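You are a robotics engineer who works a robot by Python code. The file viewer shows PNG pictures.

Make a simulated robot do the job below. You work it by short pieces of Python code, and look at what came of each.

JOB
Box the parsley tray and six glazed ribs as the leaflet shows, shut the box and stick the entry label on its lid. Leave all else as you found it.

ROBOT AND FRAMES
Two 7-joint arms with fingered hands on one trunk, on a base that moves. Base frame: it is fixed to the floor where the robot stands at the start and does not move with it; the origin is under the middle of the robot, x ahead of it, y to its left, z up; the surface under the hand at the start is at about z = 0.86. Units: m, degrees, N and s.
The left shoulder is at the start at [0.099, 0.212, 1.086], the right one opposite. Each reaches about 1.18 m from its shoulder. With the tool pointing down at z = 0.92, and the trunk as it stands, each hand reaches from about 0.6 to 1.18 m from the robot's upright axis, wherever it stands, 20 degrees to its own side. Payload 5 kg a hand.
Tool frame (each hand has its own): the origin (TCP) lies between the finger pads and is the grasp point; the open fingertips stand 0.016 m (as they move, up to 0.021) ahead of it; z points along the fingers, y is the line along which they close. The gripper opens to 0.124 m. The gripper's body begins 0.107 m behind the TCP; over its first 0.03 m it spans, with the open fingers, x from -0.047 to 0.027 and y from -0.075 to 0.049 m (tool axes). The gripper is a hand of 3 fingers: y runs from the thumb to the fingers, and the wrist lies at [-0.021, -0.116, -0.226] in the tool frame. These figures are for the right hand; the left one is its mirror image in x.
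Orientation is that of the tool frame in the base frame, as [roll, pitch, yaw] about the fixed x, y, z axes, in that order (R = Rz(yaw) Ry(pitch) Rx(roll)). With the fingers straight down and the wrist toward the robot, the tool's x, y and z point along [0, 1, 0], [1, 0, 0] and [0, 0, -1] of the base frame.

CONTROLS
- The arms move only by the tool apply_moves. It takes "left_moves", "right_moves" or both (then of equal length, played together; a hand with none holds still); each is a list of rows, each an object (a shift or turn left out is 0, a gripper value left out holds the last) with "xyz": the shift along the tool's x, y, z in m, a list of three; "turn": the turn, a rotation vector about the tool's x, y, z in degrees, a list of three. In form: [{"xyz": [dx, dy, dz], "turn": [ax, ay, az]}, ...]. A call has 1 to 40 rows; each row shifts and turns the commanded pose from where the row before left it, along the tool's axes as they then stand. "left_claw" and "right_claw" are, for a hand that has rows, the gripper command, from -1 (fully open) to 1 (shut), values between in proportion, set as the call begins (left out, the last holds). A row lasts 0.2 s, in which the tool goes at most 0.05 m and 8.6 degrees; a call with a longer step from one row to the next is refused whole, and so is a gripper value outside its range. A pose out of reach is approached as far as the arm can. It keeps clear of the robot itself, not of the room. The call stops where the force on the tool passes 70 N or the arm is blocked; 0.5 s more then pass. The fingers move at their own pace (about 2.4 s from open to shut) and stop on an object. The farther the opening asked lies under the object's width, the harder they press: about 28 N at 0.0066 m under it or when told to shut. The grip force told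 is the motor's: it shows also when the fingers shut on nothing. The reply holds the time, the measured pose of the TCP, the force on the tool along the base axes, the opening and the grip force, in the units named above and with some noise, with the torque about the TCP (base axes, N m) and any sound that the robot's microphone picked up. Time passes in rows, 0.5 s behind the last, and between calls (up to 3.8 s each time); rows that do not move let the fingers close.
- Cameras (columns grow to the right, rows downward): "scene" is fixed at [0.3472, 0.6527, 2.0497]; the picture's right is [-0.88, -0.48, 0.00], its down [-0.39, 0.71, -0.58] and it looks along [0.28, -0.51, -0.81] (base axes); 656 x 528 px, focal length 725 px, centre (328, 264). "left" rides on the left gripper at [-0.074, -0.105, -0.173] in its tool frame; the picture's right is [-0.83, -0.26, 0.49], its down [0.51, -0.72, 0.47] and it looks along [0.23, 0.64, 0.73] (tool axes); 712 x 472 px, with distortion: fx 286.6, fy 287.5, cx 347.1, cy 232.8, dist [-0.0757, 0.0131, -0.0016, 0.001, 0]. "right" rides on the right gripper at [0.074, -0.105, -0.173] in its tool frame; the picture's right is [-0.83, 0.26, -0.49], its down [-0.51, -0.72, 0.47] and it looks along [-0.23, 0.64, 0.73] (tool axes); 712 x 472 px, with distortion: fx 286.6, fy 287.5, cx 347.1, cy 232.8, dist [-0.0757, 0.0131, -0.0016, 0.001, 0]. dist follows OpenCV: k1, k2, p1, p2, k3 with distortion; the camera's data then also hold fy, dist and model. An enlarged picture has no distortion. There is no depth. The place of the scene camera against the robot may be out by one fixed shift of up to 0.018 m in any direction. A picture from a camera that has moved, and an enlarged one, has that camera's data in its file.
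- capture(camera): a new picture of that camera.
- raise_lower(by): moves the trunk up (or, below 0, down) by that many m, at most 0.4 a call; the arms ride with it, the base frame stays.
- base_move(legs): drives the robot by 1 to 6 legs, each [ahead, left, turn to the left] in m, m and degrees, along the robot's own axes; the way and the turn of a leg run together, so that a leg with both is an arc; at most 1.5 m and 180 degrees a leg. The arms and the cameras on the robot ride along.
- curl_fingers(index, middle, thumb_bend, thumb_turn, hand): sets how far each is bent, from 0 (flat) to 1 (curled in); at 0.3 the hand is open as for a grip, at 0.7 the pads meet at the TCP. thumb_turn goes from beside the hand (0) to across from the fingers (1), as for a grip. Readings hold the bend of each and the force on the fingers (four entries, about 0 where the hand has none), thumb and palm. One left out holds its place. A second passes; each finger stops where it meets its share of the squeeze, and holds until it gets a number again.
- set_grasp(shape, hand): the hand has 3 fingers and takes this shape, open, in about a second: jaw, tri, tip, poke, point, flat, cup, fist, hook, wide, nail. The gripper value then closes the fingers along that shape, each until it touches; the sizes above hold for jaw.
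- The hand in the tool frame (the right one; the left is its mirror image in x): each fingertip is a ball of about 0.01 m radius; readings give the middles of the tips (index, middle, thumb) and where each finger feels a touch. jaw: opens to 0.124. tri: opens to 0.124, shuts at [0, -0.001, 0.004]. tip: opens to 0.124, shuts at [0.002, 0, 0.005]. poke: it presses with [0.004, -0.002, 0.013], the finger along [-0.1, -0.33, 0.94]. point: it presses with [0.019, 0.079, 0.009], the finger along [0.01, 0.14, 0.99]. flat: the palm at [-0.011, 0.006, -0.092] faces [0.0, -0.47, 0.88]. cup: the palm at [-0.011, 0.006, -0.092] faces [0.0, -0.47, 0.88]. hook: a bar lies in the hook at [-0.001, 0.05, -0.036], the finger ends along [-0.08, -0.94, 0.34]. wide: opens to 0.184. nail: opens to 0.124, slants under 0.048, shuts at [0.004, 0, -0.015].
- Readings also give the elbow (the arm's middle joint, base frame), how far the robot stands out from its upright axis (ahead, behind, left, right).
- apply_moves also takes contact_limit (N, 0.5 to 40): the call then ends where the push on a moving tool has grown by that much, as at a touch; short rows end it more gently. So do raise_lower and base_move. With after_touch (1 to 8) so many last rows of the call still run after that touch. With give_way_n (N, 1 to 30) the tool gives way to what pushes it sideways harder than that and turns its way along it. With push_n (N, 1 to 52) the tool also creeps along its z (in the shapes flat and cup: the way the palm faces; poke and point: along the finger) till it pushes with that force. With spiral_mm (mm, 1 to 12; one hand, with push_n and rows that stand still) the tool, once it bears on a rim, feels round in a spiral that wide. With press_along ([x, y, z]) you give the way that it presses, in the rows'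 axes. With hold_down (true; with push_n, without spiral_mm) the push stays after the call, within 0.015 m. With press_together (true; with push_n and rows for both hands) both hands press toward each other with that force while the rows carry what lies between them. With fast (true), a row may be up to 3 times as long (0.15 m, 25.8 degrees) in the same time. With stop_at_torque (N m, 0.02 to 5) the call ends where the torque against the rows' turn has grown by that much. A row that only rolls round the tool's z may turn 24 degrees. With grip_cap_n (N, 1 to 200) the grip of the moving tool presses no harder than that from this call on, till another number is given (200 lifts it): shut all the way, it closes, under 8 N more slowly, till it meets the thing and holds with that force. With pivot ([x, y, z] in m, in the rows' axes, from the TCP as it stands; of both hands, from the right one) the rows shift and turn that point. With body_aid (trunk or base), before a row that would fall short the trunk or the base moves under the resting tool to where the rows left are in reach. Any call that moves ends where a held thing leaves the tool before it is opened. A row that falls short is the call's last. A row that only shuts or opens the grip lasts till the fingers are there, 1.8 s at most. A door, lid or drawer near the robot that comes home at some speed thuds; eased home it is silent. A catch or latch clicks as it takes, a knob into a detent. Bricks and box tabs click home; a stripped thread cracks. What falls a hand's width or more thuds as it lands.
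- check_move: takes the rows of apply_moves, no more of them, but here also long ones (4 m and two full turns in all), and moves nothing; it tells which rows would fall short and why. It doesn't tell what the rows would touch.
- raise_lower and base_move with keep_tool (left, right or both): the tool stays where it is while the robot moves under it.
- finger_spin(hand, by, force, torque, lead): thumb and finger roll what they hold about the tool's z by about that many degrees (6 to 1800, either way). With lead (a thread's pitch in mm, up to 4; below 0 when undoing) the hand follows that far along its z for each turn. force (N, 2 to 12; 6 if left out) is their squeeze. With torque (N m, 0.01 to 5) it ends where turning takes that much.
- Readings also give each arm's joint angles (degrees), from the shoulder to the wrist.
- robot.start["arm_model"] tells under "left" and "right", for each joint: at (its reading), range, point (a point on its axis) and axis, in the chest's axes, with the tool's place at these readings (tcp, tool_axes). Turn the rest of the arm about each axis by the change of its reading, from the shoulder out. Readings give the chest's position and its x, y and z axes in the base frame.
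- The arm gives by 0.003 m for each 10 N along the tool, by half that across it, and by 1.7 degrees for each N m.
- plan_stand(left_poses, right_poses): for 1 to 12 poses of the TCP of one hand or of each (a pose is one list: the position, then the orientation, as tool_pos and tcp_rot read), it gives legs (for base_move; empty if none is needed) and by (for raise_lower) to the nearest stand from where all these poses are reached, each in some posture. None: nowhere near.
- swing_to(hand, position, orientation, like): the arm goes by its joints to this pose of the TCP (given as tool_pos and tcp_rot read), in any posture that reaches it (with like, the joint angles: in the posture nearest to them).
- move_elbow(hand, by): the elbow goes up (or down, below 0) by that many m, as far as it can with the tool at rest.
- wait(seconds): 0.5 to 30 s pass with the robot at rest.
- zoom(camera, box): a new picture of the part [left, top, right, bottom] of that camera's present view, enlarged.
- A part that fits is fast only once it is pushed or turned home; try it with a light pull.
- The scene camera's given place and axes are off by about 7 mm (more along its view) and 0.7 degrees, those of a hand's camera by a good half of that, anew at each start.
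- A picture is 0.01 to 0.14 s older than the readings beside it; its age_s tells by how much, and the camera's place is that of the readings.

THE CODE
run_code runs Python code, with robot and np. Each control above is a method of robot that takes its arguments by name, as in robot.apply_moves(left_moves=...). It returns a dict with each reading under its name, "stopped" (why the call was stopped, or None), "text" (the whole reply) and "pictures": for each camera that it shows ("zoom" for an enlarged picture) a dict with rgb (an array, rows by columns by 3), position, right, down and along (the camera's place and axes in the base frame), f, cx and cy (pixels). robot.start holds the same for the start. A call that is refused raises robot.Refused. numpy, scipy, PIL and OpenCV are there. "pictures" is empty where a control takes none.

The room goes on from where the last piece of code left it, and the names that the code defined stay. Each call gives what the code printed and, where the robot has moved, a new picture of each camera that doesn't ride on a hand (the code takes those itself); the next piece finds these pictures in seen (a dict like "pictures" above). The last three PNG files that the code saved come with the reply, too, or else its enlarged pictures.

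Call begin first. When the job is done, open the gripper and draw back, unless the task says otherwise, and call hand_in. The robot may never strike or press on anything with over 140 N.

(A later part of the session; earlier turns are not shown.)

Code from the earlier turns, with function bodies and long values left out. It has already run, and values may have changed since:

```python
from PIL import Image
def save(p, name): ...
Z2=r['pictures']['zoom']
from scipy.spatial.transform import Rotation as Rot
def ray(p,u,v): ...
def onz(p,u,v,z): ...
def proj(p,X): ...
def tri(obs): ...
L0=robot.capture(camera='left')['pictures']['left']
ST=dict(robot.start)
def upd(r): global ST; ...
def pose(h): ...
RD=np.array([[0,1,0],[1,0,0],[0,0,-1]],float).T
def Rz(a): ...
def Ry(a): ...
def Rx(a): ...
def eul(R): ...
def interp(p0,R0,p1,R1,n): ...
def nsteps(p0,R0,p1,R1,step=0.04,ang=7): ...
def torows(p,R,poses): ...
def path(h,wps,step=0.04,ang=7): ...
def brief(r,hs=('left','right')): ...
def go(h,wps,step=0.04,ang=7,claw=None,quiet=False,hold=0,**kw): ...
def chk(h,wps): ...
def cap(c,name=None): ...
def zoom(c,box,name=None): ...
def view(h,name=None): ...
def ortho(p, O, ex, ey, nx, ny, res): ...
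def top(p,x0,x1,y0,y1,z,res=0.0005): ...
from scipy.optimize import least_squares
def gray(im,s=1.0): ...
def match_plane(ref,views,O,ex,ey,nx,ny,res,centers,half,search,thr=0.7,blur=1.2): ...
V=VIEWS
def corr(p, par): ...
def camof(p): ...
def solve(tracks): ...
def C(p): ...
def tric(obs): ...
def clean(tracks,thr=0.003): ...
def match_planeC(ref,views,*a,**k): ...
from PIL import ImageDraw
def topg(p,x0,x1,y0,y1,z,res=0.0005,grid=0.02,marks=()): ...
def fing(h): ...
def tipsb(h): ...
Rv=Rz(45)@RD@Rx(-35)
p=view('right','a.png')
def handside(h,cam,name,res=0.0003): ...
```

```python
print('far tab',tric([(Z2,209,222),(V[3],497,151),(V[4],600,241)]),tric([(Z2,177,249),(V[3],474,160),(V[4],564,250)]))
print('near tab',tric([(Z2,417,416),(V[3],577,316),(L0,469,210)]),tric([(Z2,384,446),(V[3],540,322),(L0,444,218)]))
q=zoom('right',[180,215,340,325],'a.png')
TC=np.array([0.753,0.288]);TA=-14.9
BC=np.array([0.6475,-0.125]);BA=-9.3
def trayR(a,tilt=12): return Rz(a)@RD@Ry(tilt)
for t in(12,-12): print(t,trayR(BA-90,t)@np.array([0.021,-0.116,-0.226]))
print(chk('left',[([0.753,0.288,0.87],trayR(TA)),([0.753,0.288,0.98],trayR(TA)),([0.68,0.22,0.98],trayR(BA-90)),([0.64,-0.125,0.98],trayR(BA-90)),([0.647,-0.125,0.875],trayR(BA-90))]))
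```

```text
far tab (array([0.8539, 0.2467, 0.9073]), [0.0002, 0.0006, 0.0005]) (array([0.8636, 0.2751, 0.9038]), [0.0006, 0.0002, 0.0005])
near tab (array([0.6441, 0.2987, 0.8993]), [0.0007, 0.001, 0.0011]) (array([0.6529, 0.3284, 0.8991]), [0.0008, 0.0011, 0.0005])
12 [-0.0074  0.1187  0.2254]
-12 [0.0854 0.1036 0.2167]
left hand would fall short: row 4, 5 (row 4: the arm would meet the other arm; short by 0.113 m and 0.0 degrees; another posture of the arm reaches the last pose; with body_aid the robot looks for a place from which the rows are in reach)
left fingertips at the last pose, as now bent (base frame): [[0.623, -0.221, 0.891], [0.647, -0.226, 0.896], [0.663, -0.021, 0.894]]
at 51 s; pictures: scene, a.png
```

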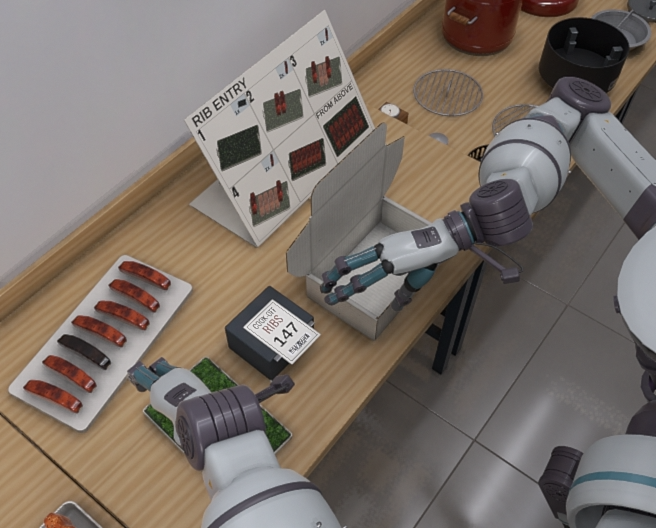

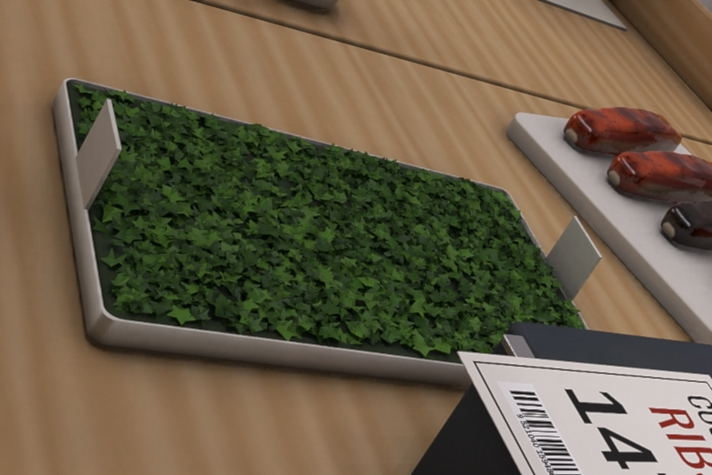

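```python
q['cam']='right'
ft1=tric([(Z2,209,222),(V[3],497,151),(V[4],600,241),(q,601,255)]);ft2=tric([(Z2,177,249),(V[3],474,160),(V[4],564,250),(q,576,216)])
nt1=tric([(Z2,417,416),(V[3],577,316),(L0,469,210),(q,120,148)]);nt2=tric([(Z2,384,446),(V[3],540,322),(L0,444,218),(q,109,99)])
print(ft1,ft2,nt1,nt2)
ft=(ft1[0]+ft2[0])/2;nt=(nt1[0]+nt2[0])/2;print(ft,nt,(ft+nt)/2,np.linalg.norm(ft-nt),np.degrees(np.arctan2(*(ft-nt)[[1,0]])))
def goto(h,p,R,tol=0.0007,**kw):
    r=go(h,[(p,R)],quiet=True,hold=1,**kw)
    for i in range(2):
        if r['stopped']: break
        P,Q=pose(h)
        if np.linalg.norm(P-p)<tol and np.degrees(np.linalg.norm(Rot.from_matrix(Q.T@R).as_rotvec()))<0.3: break
        r=go(h,[(p,R)],quiet=True,hold=1,**kw)
    brief(r,(h,));return r
Rt=trayR(TA)
GP=np.array([0.003,-0.001,-0.016])
goto('left',np.array([*TC,0.94])-Rt@GP,Rt,claw=-0.8);fing('left');print(tipsb('left'))
q2=zoom('right',[170,150,350,330],'a.png'); cap('left','b.png');
```

```text
(array([0.8572, 0.2439, 0.9011]), [0.0007, 0.0017, 0.0013, 0.001]) (array([0.8657, 0.2737, 0.9003]), [0.001, 0.0009, 0.0007, 0.001]) (array([0.6439, 0.2989, 0.9007]), [0.0009, 0.001, 0.0011, 0.0008]) (array([0.6522, 0.3288, 0.901 ]), [0.0006, 0.0013, 0.0008, 0.0003])
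[0.8614 0.2588 0.9007] [0.6481 0.3138 0.9008] [0.7547 0.2863 0.9008] 0.22035755666023724 -14.45942270118758
left pos [0.7555, 0.2883, 0.9243] rot [-179.8, -12.0, 75.3] F [-0.5, 0.0, 0.3] T [0.02, -0.03, -0.02] w 0.1652 g 0.0
left wide [0.21, 0.21, 0.0, 1.0] [[-0.0081, 0.0923, -0.0101], [0.016, 0.0933, -0.0089], [-0.0007, -0.0937, -0.01]] w 0.1652 ff [0.0, 0.0, 0.0, 0.0, 0.1, 0.0]
[[0.8423 0.2552 0.9322]
 [0.8493 0.278  0.936 ]
 [0.6642 0.3093 0.9343]]
at 54 s; pictures: scene, a.png, b.png
```

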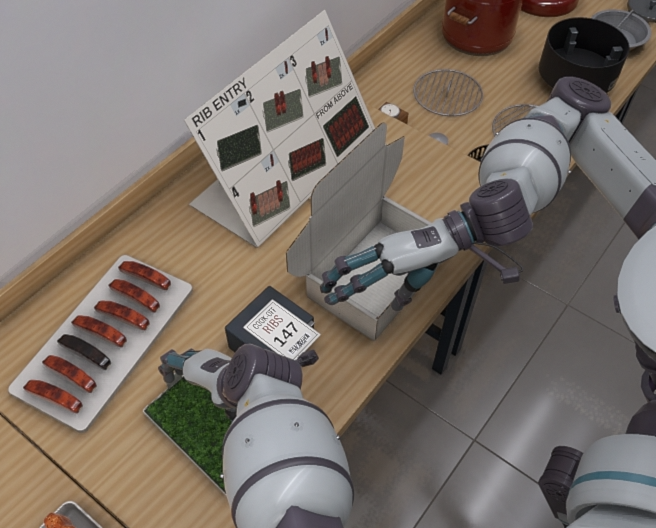

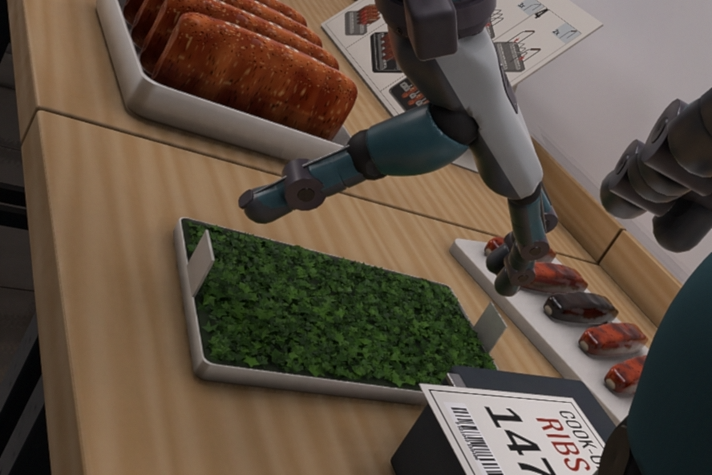

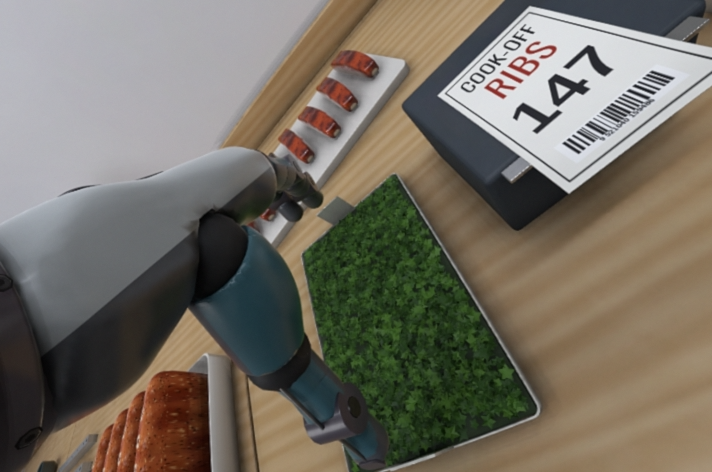

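```python
TC=np.array([0.754,0.287]);TA=-14.6;Rt=trayR(TA)
goto('left',np.array([*TC,0.915])-Rt@GP,Rt,claw=-0.84);fing('left')
goto('left',np.array([*TC,0.894])-Rt@GP,Rt,step=0.005,contact_limit=3);fing('left');print(tipsb('left'))
q2=zoom('right',[195,215,340,315],'a.png'); cap('left','b.png');
```

```text
left pos [0.7553, 0.2868, 0.8999] rot [179.9, -12.0, 75.4] F [-0.1, -1.3, -0.1] T [0.0, 0.01, -0.03] w 0.1692 g 0.1
left wide [0.2, 0.2, 0.0, 1.0] [[-0.0079, 0.094, -0.012], [0.016, 0.095, -0.0112], [-0.0003, -0.0954, -0.0119]] w 0.1692 ff [0.0, 0.1, 0.1, 0.0, 0.1, 0.1]
left pos [0.7545, 0.2875, 0.8771] rot [-179.8, -11.9, 75.6] F [0.1, -0.8, 0.1] T [-0.01, 0.01, -0.01] w 0.1692 g 0.0
left wide [0.2, 0.2, 0.0, 1.0] [[-0.0079, 0.094, -0.012], [0.016, 0.095, -0.0112], [-0.0003, -0.0954, -0.0119]] w 0.1692 ff [0.0, 0.1, 0.1, 0.0, 0.0, 0.0]
[[0.8431 0.2543 0.8869]
 [0.8499 0.2769 0.891 ]
 [0.6614 0.3085 0.889 ]]
at 59 s; pictures: scene, a.png, b.png
```

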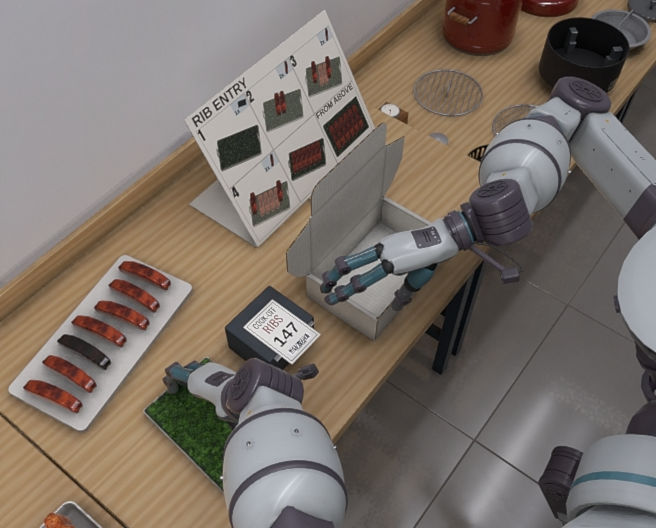

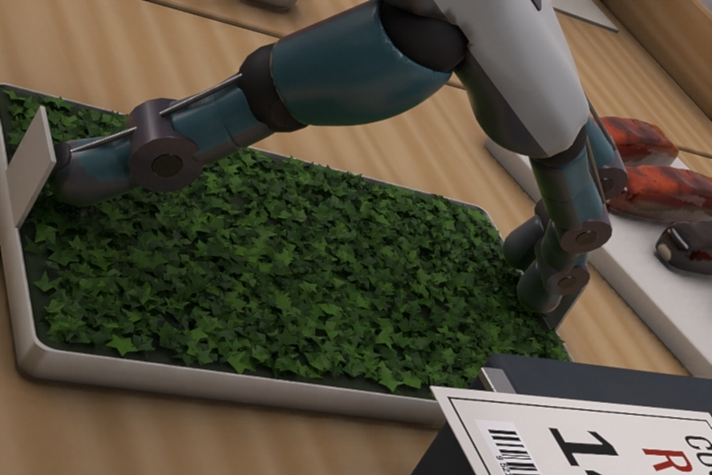

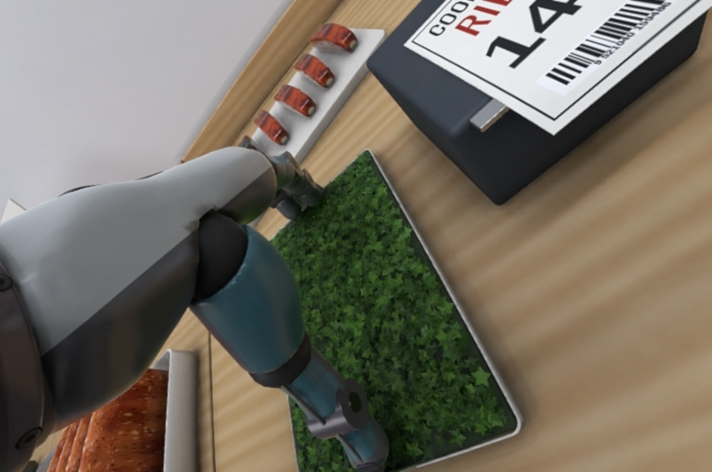

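```python
def still(h,n=3,claw=None,**kw):
    a={h+'_moves':[{'xyz':[0,0,0]}]*n}
    if claw is not None:a[h+'_claw']=claw
    return upd(robot.apply_moves(**a,**kw))
def shift(h,d,n=None,step=0.01,**kw):
    P,R=pose(h);d=np.array(d,float)
    return go(h,[(P+d,R)],step=step,**kw)
shift('left',[0,0,-0.002],claw=-0.89,hold=2);fing('left')
shift('left',[0,0,-0.002],claw=-0.94,hold=2);fing('left');print(tipsb('left'))
print([ (k,v) for k,v in ST.items() if 'touch' in k])
q2=zoom('right',[195,215,340,315],'a.png')
```

```text
left pos [0.7552, 0.2858, 0.8763] rot [-179.9, -11.9, 75.6] F [-0.1, -0.1, -0.5] T [0.0, -0.04, 0.0] w 0.1749 g 0.0
left wide [0.18, 0.19, 0.0, 1.0] [[-0.0091, 0.0956, -0.0136], [0.0166, 0.0957, -0.0127], [-0.0003, -0.0959, -0.016]] w 0.1749 ff [0.1, 0.7, 0.0, 0.0, 0.8, 0.1]
left pos [0.7563, 0.287, 0.8741] rot [-179.8, -11.9, 75.7] F [1.4, 0.8, 2.4] T [0.02, 0.06, 0.04] w 0.1777 g 0.0
left wide [0.16, 0.19, 0.01, 1.0] [[-0.009, 0.0995, -0.0157], [0.0156, 0.096, -0.0149], [0.0024, -0.0984, -0.0161]] w 0.1777 ff [0.0, 9.0, 0.1, 0.0, 10.3, 0.0]
[[0.8498 0.2508 0.8873]
 [0.8524 0.2752 0.8916]
 [0.6607 0.3103 0.8907]]
[('left_touch', [None, [0.0147, 0.1081, -0.0232], [-0.0044, -0.1109, -0.0179]])]
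at 61 s; pictures: scene, a.png
```

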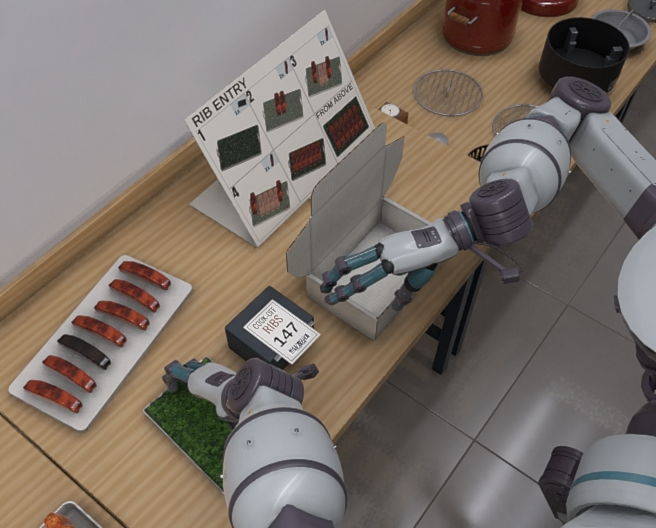

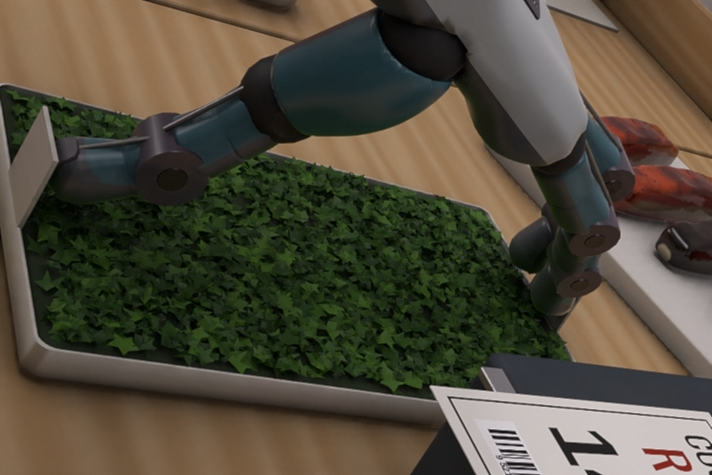

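```python
def fing(h): print(h,ST[h+'_shape'],ST[h+'_bend'],ST[h+'_fingertips'],'w',ST[h+'_gripper_width'],'ff',ST[h+'_finger forces'],'touch',ST.get(h+'_touch'))
still('left',3,claw=-0.98);fing('left');brief(ST,('left',))
shift('left',[0,0,0.012],step=0.003,hold=3);fing('left')
q2=zoom('right',[185,215,340,320],'a.png');cap('left','b.png');
```

```text
left wide [0.16, 0.19, 0.03, 1.0] [[-0.0091, 0.0986, -0.0175], [0.0156, 0.096, -0.0149], [-0.0003, -0.0981, -0.0156]] w 0.1791 ff [4.1, 21.0, 0.0, 0.0, 27.3, 0.0] touch [[-0.0091, 0.108, -0.0176], [0.0139, 0.1081, -0.0234], [-0.0046, -0.1114, -0.0181]]
left pos [0.7561, 0.2871, 0.8742] rot [-179.5, -11.9, 75.4] F [0.4, -0.5, 2.1] T [-0.02, 0.13, 0.01] w 0.1791 g 0.0
left pos [0.7553, 0.2861, 0.8833] rot [-179.7, -11.9, 75.5] F [0.5, 0.8, -1.0] T [-0.01, 0.02, -0.01] w 0.1778 g 0.1
left wide [0.16, 0.18, 0.02, 1.0] [[-0.0083, 0.0989, -0.018], [0.0152, 0.0979, -0.0151], [0.0033, -0.0964, -0.0148]] w 0.1778 ff [7.4, 37.2, 0.0, 0.0, 46.8, 0.0] touch [[-0.0084, 0.1095, -0.0178], [0.0154, 0.1097, -0.0236], [-0.0033, -0.11, -0.0163]]
at 65 s; pictures: scene, a.png, b.png
```

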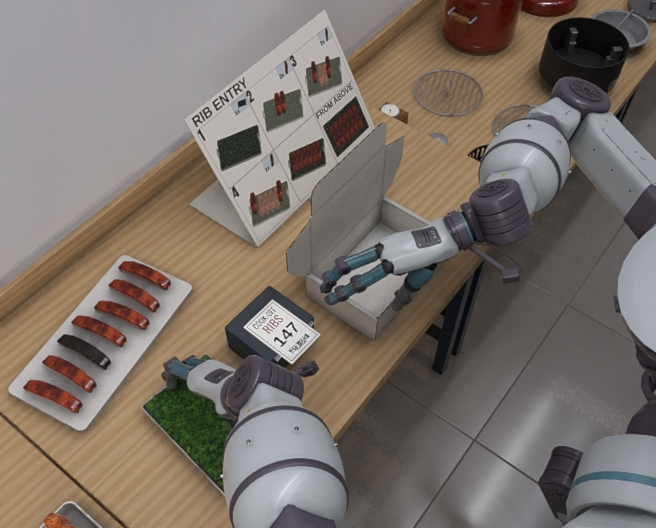

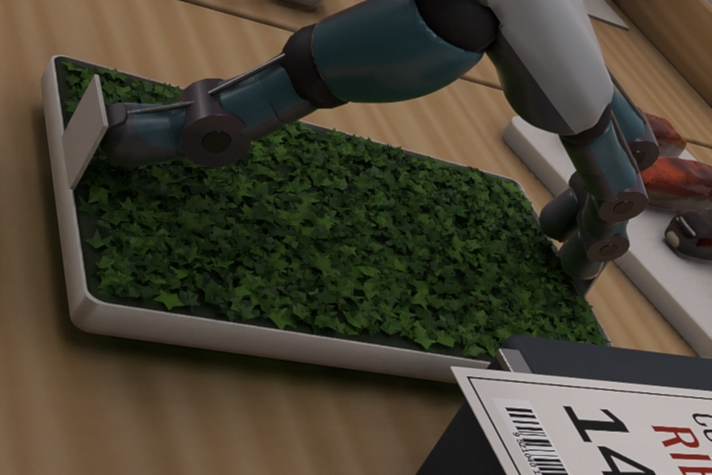

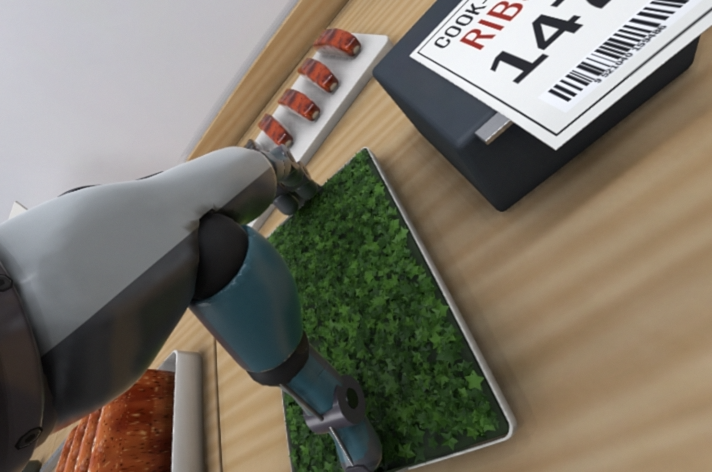

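```python
still('left',2,claw=-0.94);fing('left')
for i in range(4):
    still('left',4);print(ST['time'],ST['left_finger forces'],ST['left_gripper_width'],ST['left_force'])
fing('left')
```

```text
left wide [0.16, 0.18, 0.02, 1.0] [[-0.0096, 0.0988, -0.0161], [0.0152, 0.0979, -0.0151], [-0.0002, -0.0968, -0.0147]] w 0.1763 ff [5.5, 36.2, 0.1, 0.1, 43.7, 0.1] touch [[-0.0098, 0.1088, -0.0156], [0.0157, 0.1086, -0.0232], [-0.0046, -0.1099, -0.0165]]
66.3 [3.0, 38.9, 0.0, 0.1, 43.8, 0.0] 0.1777 [-1.0, -0.1, -1.4]
67.3 [2.2, 38.6, 0.0, 0.1, 43.2, 0.0] 0.1777 [0.0, 1.0, -0.7]
68.2 [1.6, 38.3, 0.1, 0.0, 42.4, 0.0] 0.1777 [0.5, 0.2, -1.4]
69.2 [1.6, 38.1, 0.0, 0.0, 42.1, 0.0] 0.1769 [-0.5, -0.1, -0.7]
left wide [0.16, 0.19, 0.01, 1.0] [[-0.0086, 0.0991, -0.0156], [0.0151, 0.0975, -0.015], [0.0011, -0.0982, -0.0159]] w 0.1769 ff [1.6, 38.1, 0.0, 0.0, 42.1, 0.0] touch [[-0.0078, 0.1076, -0.0163], [0.0143, 0.1074, -0.0229], [-0.0036, -0.111, -0.0177]]
at 69 s; pictures: scene
```

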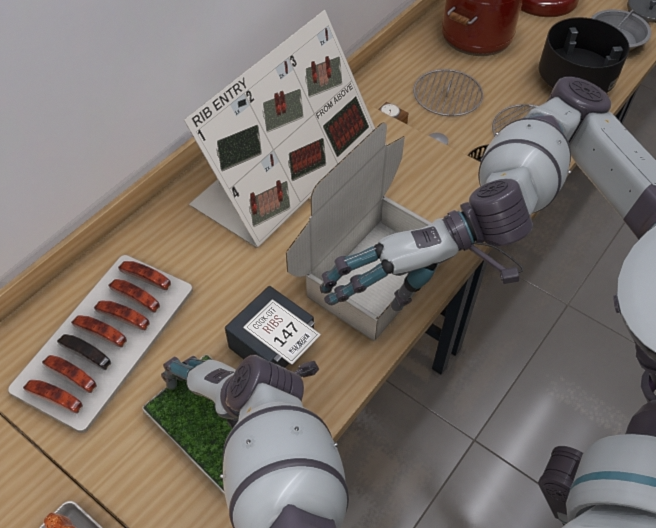

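```python
go('right',[([0.56,0.0,1.12],Rz(30)@RD@Rx(-15)),([0.55,-0.2,1.12],RD),([0.60,-0.38,1.08],RD)],hold=1)
fing('left')
print(chk('left',[([0.755,0.286,0.99],trayR(TA)),([0.68,0.22,0.99],trayR(BA-90)),([0.66,0.05,0.99],trayR(BA-90)),([0.635,-0.125,0.99],trayR(BA-90)),([0.647,-0.125,0.875],trayR(BA-90))]))
view('right','a.png');
```

```text
right pos [0.5982, -0.3781, 1.0792] rot [179.8, -0.1, 89.9] F [-0.1, 0.3, 0.2] T [-0.02, 0.0, -0.01] w 0.124 g 0.1
left wide [0.17, 0.19, 0.0, 1.0] [[-0.0088, 0.0975, -0.0164], [0.0165, 0.0974, -0.015], [0.003, -0.098, -0.0158]] w 0.1769 ff [0.8, 38.0, 0.1, 0.0, 40.9, 0.0] touch [[-0.0096, 0.1075, -0.017], [0.0154, 0.1078, -0.0217], [-0.0021, -0.1113, -0.0192]]
left hand would fall short: row 4, 5 (row 4: joint 2 at its end (1 is at the shoulder); short by 0.027 m and 0.0 degrees; another posture of the arm reaches the last pose; with body_aid the robot looks for a place from which the rows are in reach)
left fingertips at the last pose, as now bent (base frame): [[0.618, -0.219, 0.887], [0.643, -0.222, 0.891], [0.662, -0.027, 0.889]]
at 73 s; pictures: scene, a.png
```

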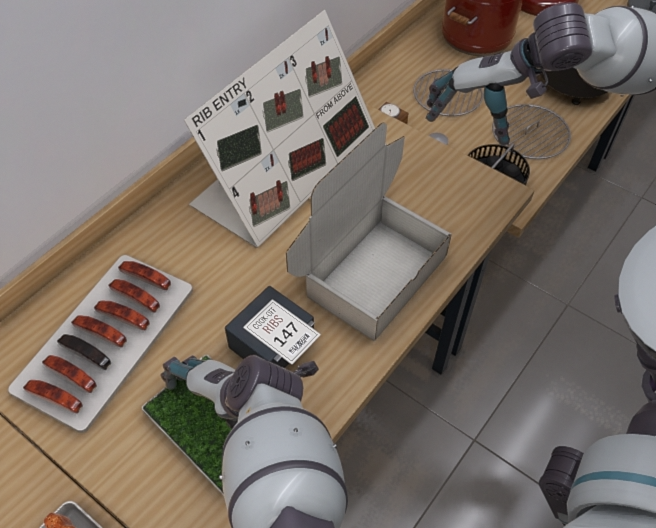

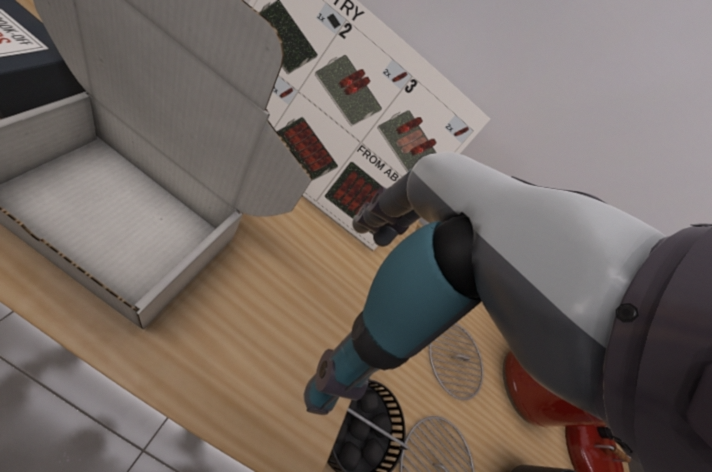

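```python
go('left',[([0.755,0.286,0.99],trayR(TA))],step=0.02);fing('left')
go('left',[([0.68,0.24,0.99],trayR(BA-90))],step=0.02,ang=5);fing('left')
print(ST['left_joint angles'],ST['left_elbow'])
W=[([0.66,0.05,0.99],trayR(BA-90)),([0.635,-0.125,0.99],trayR(BA-90)),([0.647,-0.125,0.875],trayR(BA-90))]
print(chk('left',W))
view('left','a.png');
```

```text
left pos [0.7551, 0.2864, 0.9909] rot [179.9, -12.3, 75.6] F [0.0, -0.2, -1.3] T [0.02, 0.0, 0.0] w 0.1771 g 0.1
left wide [0.16, 0.18, 0.0, 1.0] [[-0.0089, 0.0975, -0.0164], [0.0165, 0.0974, -0.015], [0.003, -0.098, -0.0158]] w 0.1771 ff [2.1, 37.6, 0.0, 0.0, 41.7, 0.0] touch [[-0.0093, 0.1083, -0.016], [0.0156, 0.1082, -0.0219], [-0.0024, -0.1108, -0.0192]]
left pos [0.6805, 0.2397, 0.9881] rot [179.6, -12.3, -9.5] F [-0.5, -0.7, -0.2] T [0.0, 0.02, -0.02] w 0.177 g 0.1
left wide [0.17, 0.18, 0.0, 1.0] [[-0.0087, 0.0979, -0.0169], [0.0157, 0.0968, -0.0152], [0.0047, -0.0982, -0.0166]] w 0.177 ff [2.4, 35.0, 0.0, 0.0, 39.6, 0.0] touch [[-0.01, 0.1078, -0.0157], [0.0151, 0.1075, -0.0221], [0.0001, -0.1107, -0.0192]]
[-18.2, 117.9, 60.4, 107.0, 135.7, -61.0, -71.6] [0.3144, 0.6203, 1.2153]
left hand would fall short: row 2, 3 (row 2: joint 2 at its end (1 is at the shoulder); short by 0.027 m and 0.0 degrees; another posture of the arm reaches the last pose; with body_aid the robot looks for a place from which the rows are in reach)
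left fingertips at the last pose, as now bent (base frame): [[0.619, -0.219, 0.887], [0.641, -0.222, 0.891], [0.663, -0.028, 0.892]]
at 78 s; pictures: scene, a.png
```

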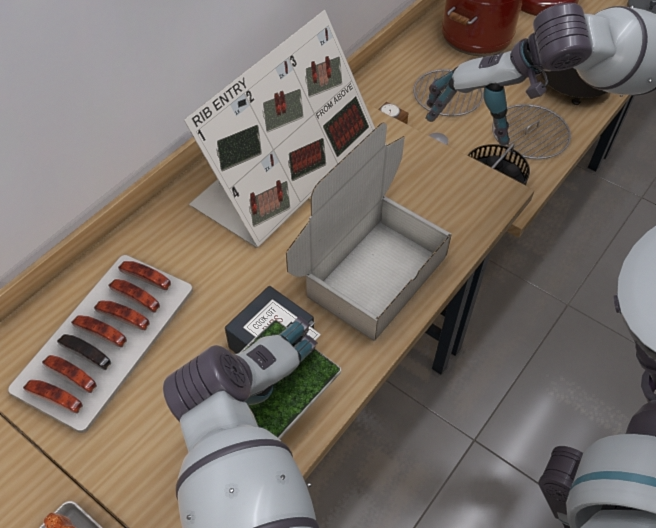

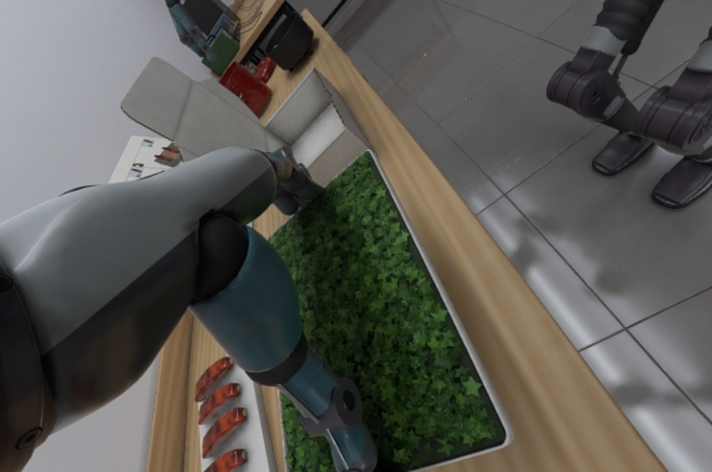

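```python
AM=robot.start['arm_model']
def chest(st=None):
    st=st or ST
    return np.array(st['chest position'],float),np.array(st['chest axes'],float).T
def fk(h,q,ch=None):
    m=AM[h];cp,cR=ch or chest();T=np.eye(3);t=np.zeros(3);pts=[]
    for a,p,q0,qi in zip(m['axis'],m['point'],m['at'],q):
        a=np.array(a);p=np.array(p);pts.append(T@p+t)
        R=Rot.from_rotvec(a/np.linalg.norm(a)*np.radians(qi-q0)).as_matrix()
        t=T@(p-R@p)+t;T=T@R
    return cp+cR@(T@np.array(m['tcp'])+t),cR@T@np.array(m['tool_axes']).T,cp+np.array(pts)@cR.T
print(fk('left',ST['left_joint angles']),pose('left'))
def ik(h,P,R,q0,ch=None,w=1e-3):
    rg=np.array(AM[h]['range']);q0=np.clip(np.array(q0,float),rg[:,0]+1,rg[:,1]-1)
    def f(q):
        p,Q,_=fk(h,q,ch);return np.concatenate([(p-P)*10,Rot.from_matrix(R.T@Q).as_rotvec()*2,w*np.radians(q-q0)])
    s=least_squares(f,q0,bounds=(rg[:,0]+0.5,rg[:,1]-0.5),x_scale=30,max_nfev=60);return s.x,np.linalg.norm(s.fun[:6])
def iks(h,P,R,n=20,ch=None,pr=True):
    rg=np.array(AM[h]['range']);out=[];rs=np.random.RandomState(0)
    for i in range(n):
        q,e=ik(h,np.array(P),R,rs.uniform(rg[:,0],rg[:,1]),ch)
        if e<0.01: out.append((q,fk(h,q,ch)[2][3],np.minimum(q-rg[:,0],rg[:,1]-q).min()))
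    out.sort(key=lambda x:x[1][2])
    if pr:
        for q,e,m in out: print(np.round(q),np.round(e,2),round(m))
    return out
iks('left',*W[1]);print()
iks('left',*W[2]);print()
iks('left',*pose('left'));
```

```text
(array([0.6798, 0.239 , 0.9877]), array([[ 0.964 , -0.1656,  0.2083],
       [-0.1602, -0.9862, -0.0423],
       [ 0.2124,  0.0074, -0.9772]]), array([[0.0989, 0.1271, 1.0857],
       [0.0989, 0.2109, 1.0857],
       [0.1535, 0.3378, 1.1248],
       [0.3137, 0.6191, 1.2177],
       [0.444 , 0.5537, 1.2225],
       [0.6725, 0.3593, 1.2117],
       [0.6762, 0.3247, 1.1691]])) (array([0.6805, 0.2397, 0.9881]), array([[ 0.9636, -0.1665,  0.209 ],
       [-0.1613, -0.986 , -0.042 ],
       [ 0.213 ,  0.0068, -0.977 ]]))
[  91.   -1.  -27.  110.   64. -114.  -29.] [0.51 0.19 0.84] 1
[  91.   -1.  -27.  110.   64. -114.  -29.] [0.51 0.19 0.84] 1
[  91.   -1.  -27.  110.   64. -114.  -29.] [0.51 0.19 0.84] 1
[  92.    1.  -29.  110.   66. -112.  -28.] [0.51 0.21 0.84] 3
[119.  26. -65. 110.  92. -74. -21.] [0.54 0.39 1.04] 34
[142.  30. -92. 110. -72.  52. 155.] [0.51 0.42 1.2 ] 17

[  77.   -5.  -24.  111.   51. -114.  -43.] [0.43 0.16 0.74] 1
[  77.   -5.  -24.  111.   51. -114.  -43.] [0.43 0.16 0.74] 1
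[  77.   -4.  -25.  111.   51. -114.  -42.] [0.43 0.16 0.75] 1
[  80.    3.  -30.  111.   58. -107.  -37.] [0.45 0.21 0.76] 8
[103.  25. -61. 111.  80. -76. -26.] [0.52 0.38 0.92] 33
[ 139.   29. -104.  111.  -77.   41.  154.] [0.52 0.41 1.18] 18

[  87.   34.  -10.  107.   92. -114.  -49.] [0.43 0.48 0.86] 1
[  87.   34.  -10.  107.   92. -114.  -49.] [0.43 0.48 0.86] 1
[ 97.  53. -34. 107. 106. -93. -53.] [0.38 0.58 0.97] 22
[107.  59. -48. 107. -69.  85. 125.] [0.36 0.61 1.02] 30
[129.  64. -78. 107. -59.  74. 119.] [0.34 0.63 1.1 ] 37
[-22. 117.  66. 107. 133. -63. -70.] [0.32 0.62 1.2 ] 30
[  4. 132.  27. 107. -19.  51.  88.] [0.3  0.56 1.35] 15
[  4. 132.  27. 107. -19.  51.  88.] [0.3  0.56 1.35] 15
[ 10. 144.  12. 107.   2.  48.  70.] [0.3  0.49 1.42] 3
at 78 s; pictures: none, as the robot has not moved
```

```python
cp,cR=chest()
for P,R in W: 
    q,e=ik('left',np.array(P),R,ST['left_joint angles'],(cp+np.array([0,-0.18,0]),cR));print(np.round(q),e)
r=upd(robot.base_move(legs=[[0,-0.18,0]],keep_tool='both'));brief(r);fing('left');print(r['robot x, y, heading'],r['left_joint angles'],r['right_joint angles'])
print(chk('left',W))
p=view('right','a.png')
```

```text
[-17. 117.  60. 110. 134. -60. -69.] 7.442377468022661e-08
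[-24. 131.  70. 117. 126. -49. -47.] 1.8463196460683394e-05
[-27. 134.  58. 117. 123. -37. -53.] 2.260324280362318e-06
left pos [0.6809, 0.2417, 0.9865] rot [179.9, -12.1, -9.6] F [0.2, 0.0, -1.8] T [-0.04, 0.02, 0.02] w 0.1765 g 0.0
right pos [0.5976, -0.3767, 1.0789] rot [179.8, -0.1, 89.9] F [0.8, 0.0, -0.1] T [0.01, 0.03, 0.0] w 0.124 g 0.0
left wide [0.17, 0.18, 0.0, 1.0] [[-0.0099, 0.0982, -0.016], [0.0157, 0.0968, -0.0152], [0.0062, -0.098, -0.0172]] w 0.1765 ff [3.4, 34.0, 0.0, 0.0, 39.6, 0.0] touch [[-0.0087, 0.107, -0.0164], [0.0149, 0.1084, -0.0224], [0.0013, -0.111, -0.0198]]
[0.0021, -0.1775, -0.3] [-18.2, 107.3, 60.3, 95.5, 135.6, -76.9, -86.1] [132.2, 60.4, -63.8, 132.3, 78.2, -98.8, 67.7]
every row is in reach
left fingertips at the last pose, as now bent (base frame): [[0.618, -0.22, 0.89], [0.642, -0.222, 0.894], [0.664, -0.028, 0.894]]
at 83 s; pictures: scene, a.png
```

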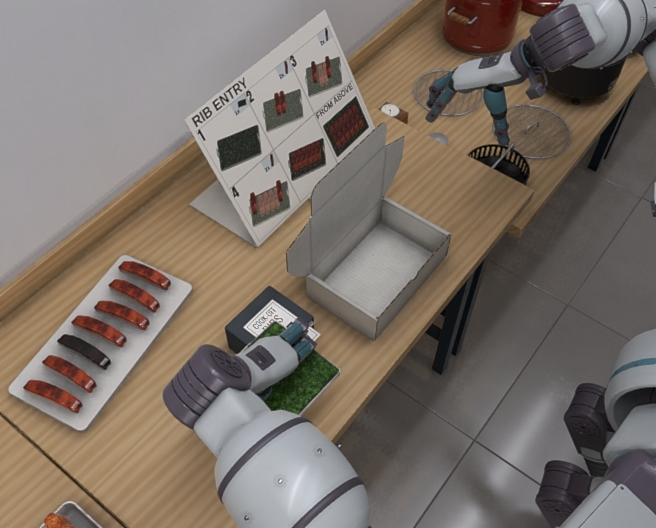

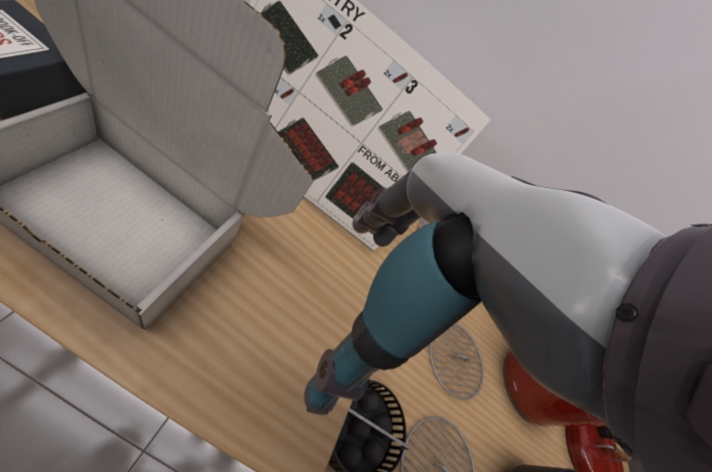

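```python
Rb=trayR(BA-90)
bx=Rz(BA)@np.array([1,0,0]);by=Rz(BA)@np.array([0,1,0]);ez=np.array([0,0,1.])
def B(u,v,z): return np.array([*BC,0])+u*bx+v*by+z*ez
go('left',[(B(-0.02,0.3,0.985),Rb),(B(-0.02,0.0,0.985),Rb)],step=0.025)
goto('left',B(-0.004,0,0.985)-Rb@GP,Rb,step=0.01);fing('left')
pr=view('right','a.png');pl=view('left','b.png');zs=zoom('scene',[290,180,460,345],'c.png');zs['cam']='scene'
```

```text
left pos [0.6262, -0.1216, 0.9871] rot [-179.9, -12.1, -9.6] F [0.2, -0.1, -0.8] T [0.04, 0.03, -0.01] w 0.1766 g 0.0
left pos [0.6454, -0.1266, 0.9681] rot [180.0, -11.3, -9.6] F [0.2, 0.1, -0.5] T [0.02, 0.02, 0.01] w 0.1761 g 0.1
left wide [0.16, 0.18, 0.0, 1.0] [[-0.0089, 0.0985, -0.0168], [0.0156, 0.097, -0.0147], [0.007, -0.0981, -0.0166]] w 0.1761 ff [4.4, 35.4, 0.0, 0.0, 41.7, 0.0] touch [[-0.0096, 0.1083, -0.0165], [0.0155, 0.1097, -0.0218], [0.0016, -0.1106, -0.0177]]
at 89 s; pictures: scene, a.png, b.png, c.png
```

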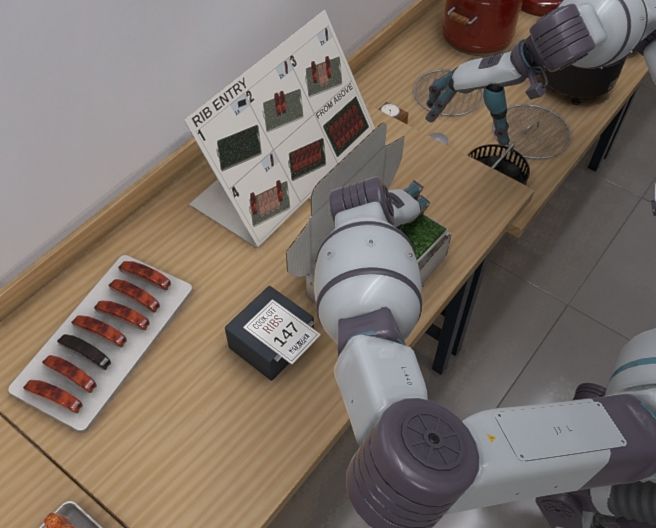

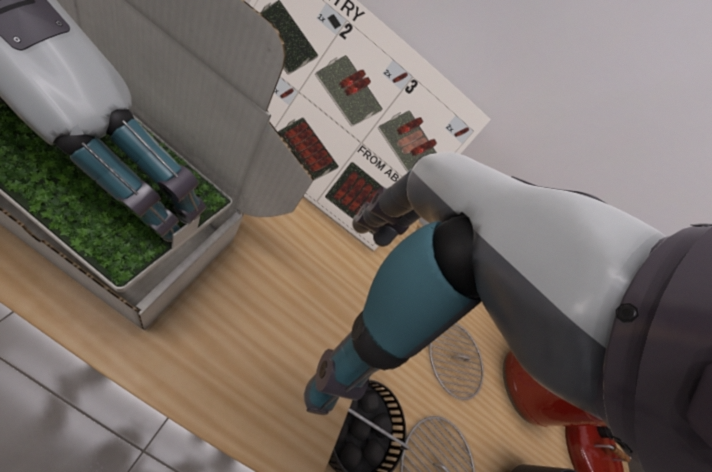

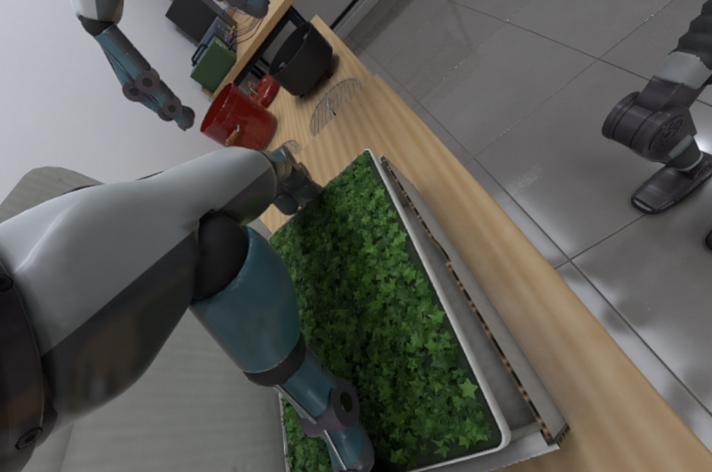

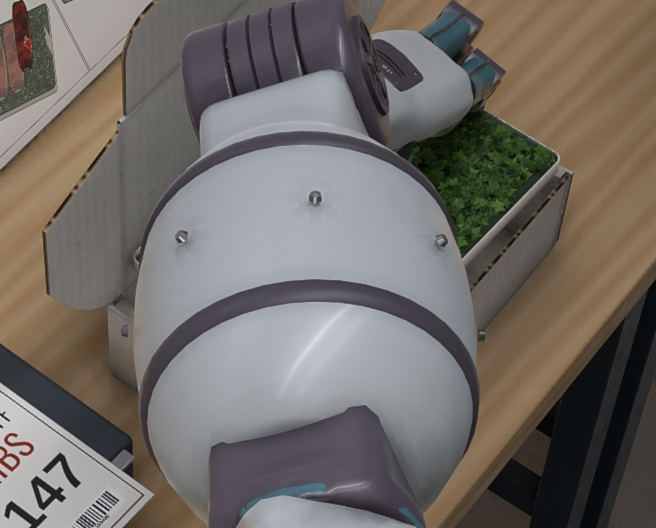

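```python
def boxtop(p,z,res=0.0004,U=0.11,Vv=0.15,rects=((0.0795,0.1235),(0.077,0.1155)),grid=0.01):
    im=Image.fromarray(ortho(C(p),B(U,Vv,z),-by,-bx,int(2*Vv/res),int(2*U/res),res));d=ImageDraw.Draw(im,'RGBA')
    if grid:
        for u in np.arange(-U,U+1e-6,grid):
            r=(U-u)/res;d.line([(0,r),(im.width,r)],fill=(0,255,255,45));d.text((2,r-10),'%d'%round(u*1000),fill=(0,0,255,255))
        for v in np.arange(-Vv,Vv+1e-6,grid):
            c=(Vv-v)/res;d.line([(c,0),(c,im.height)],fill=(0,255,255,45));d.text((c+2,2),'%d'%round(v*1000),fill=(0,0,255,255))
    for a,b in rects: d.rectangle([(Vv-b)/res,(U-a)/res,(Vv+b)/res,(U+a)/res],outline=(255,0,255,255))
    return np.array(im)
def inB(X): X=np.array(X);return np.stack([(X-B(0,0,0))@bx,(X-B(0,0,0))@by,X[...,2]],-1)
zr=zoom('right',[0,130,270,340]);zr['cam']='right'
print(inB(tric([(pr,119,291),(pl,368,149),(zs,560,158)])[0]),tric([(pr,119,291),(pl,368,149),(zs,560,158)]))
tr_=((0.073,0.1108),)
Image.fromarray(np.vstack([np.hstack([boxtop(zr,0.935),boxtop(pl,0.935)]),np.hstack([boxtop(zr,0.967,rects=tr_),boxtop(pl,0.967,rects=tr_)])])).save('a.png')
```

```text
[-0.0783 -0.105   0.9673] (array([ 0.5533, -0.216 ,  0.9673]), [0.0015, 0.0006, 0.0009])
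at 89 s; pictures: a.png
```

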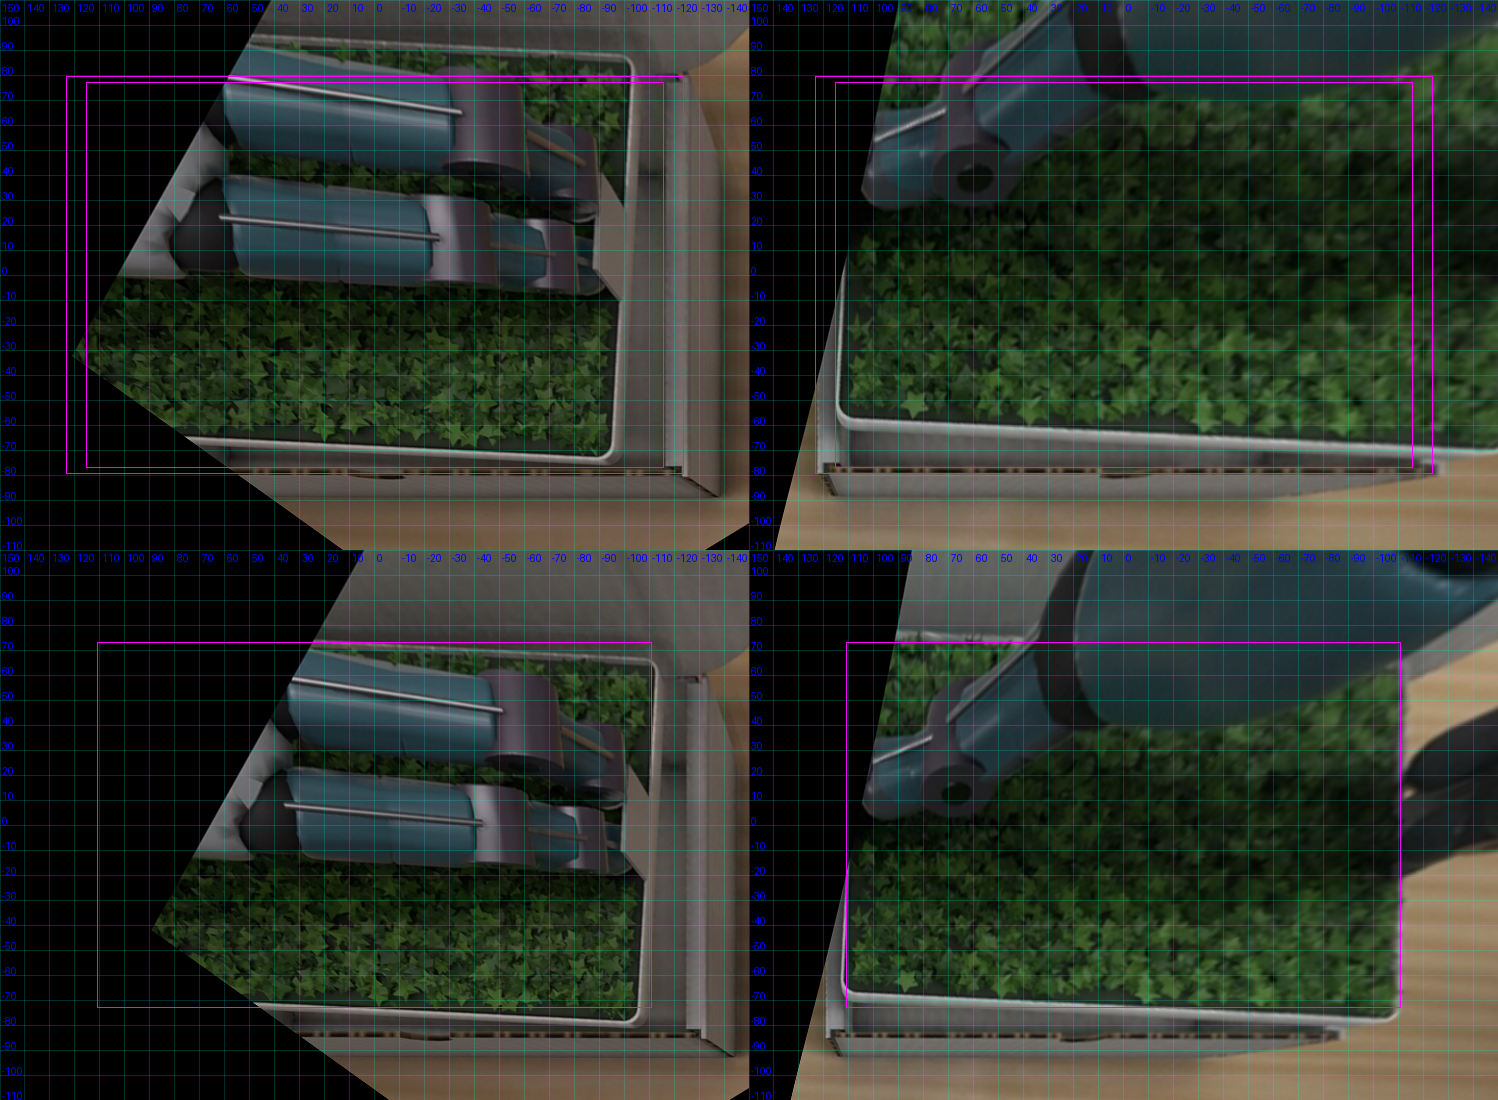

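```python
P,R=pose('left')
Rb2=Rz(2.5)@trayR(-9.6-90,11.7)
ctr=P+R@GP+0.002*bx+0.0005*by
goto('left',np.array([ctr[0],ctr[1],0.972])-Rb2@GP,Rb2,step=0.004,ang=1,contact_limit=4);fing('left')
pl=view('left');zr=zoom('right',[0,130,270,340]);zr['cam']='right'
zt=pose('left')[0][2]-0.001
Image.fromarray(np.hstack([boxtop(zr,zt,rects=tr_),boxtop(pl,zt,rects=tr_)])).save('a.png');save(zr,'b.png')
```

```text
left pos [0.6489, -0.1261, 0.9559] rot [-180.0, -11.8, -7.0] F [0.5, -0.5, -1.3] T [0.03, 0.0, 0.0] w 0.1759 g 0.1
left wide [0.16, 0.18, 0.0, 1.0] [[-0.0077, 0.098, -0.0158], [0.0157, 0.0973, -0.0151], [0.0079, -0.0975, -0.0172]] w 0.1759 ff [4.1, 34.5, 0.1, 0.1, 40.3, 0.0] touch [[-0.0092, 0.1078, -0.0172], [0.0144, 0.1084, -0.0212], [0.0033, -0.1108, -0.0177]]
at 91 s; pictures: scene, a.png, b.png
```

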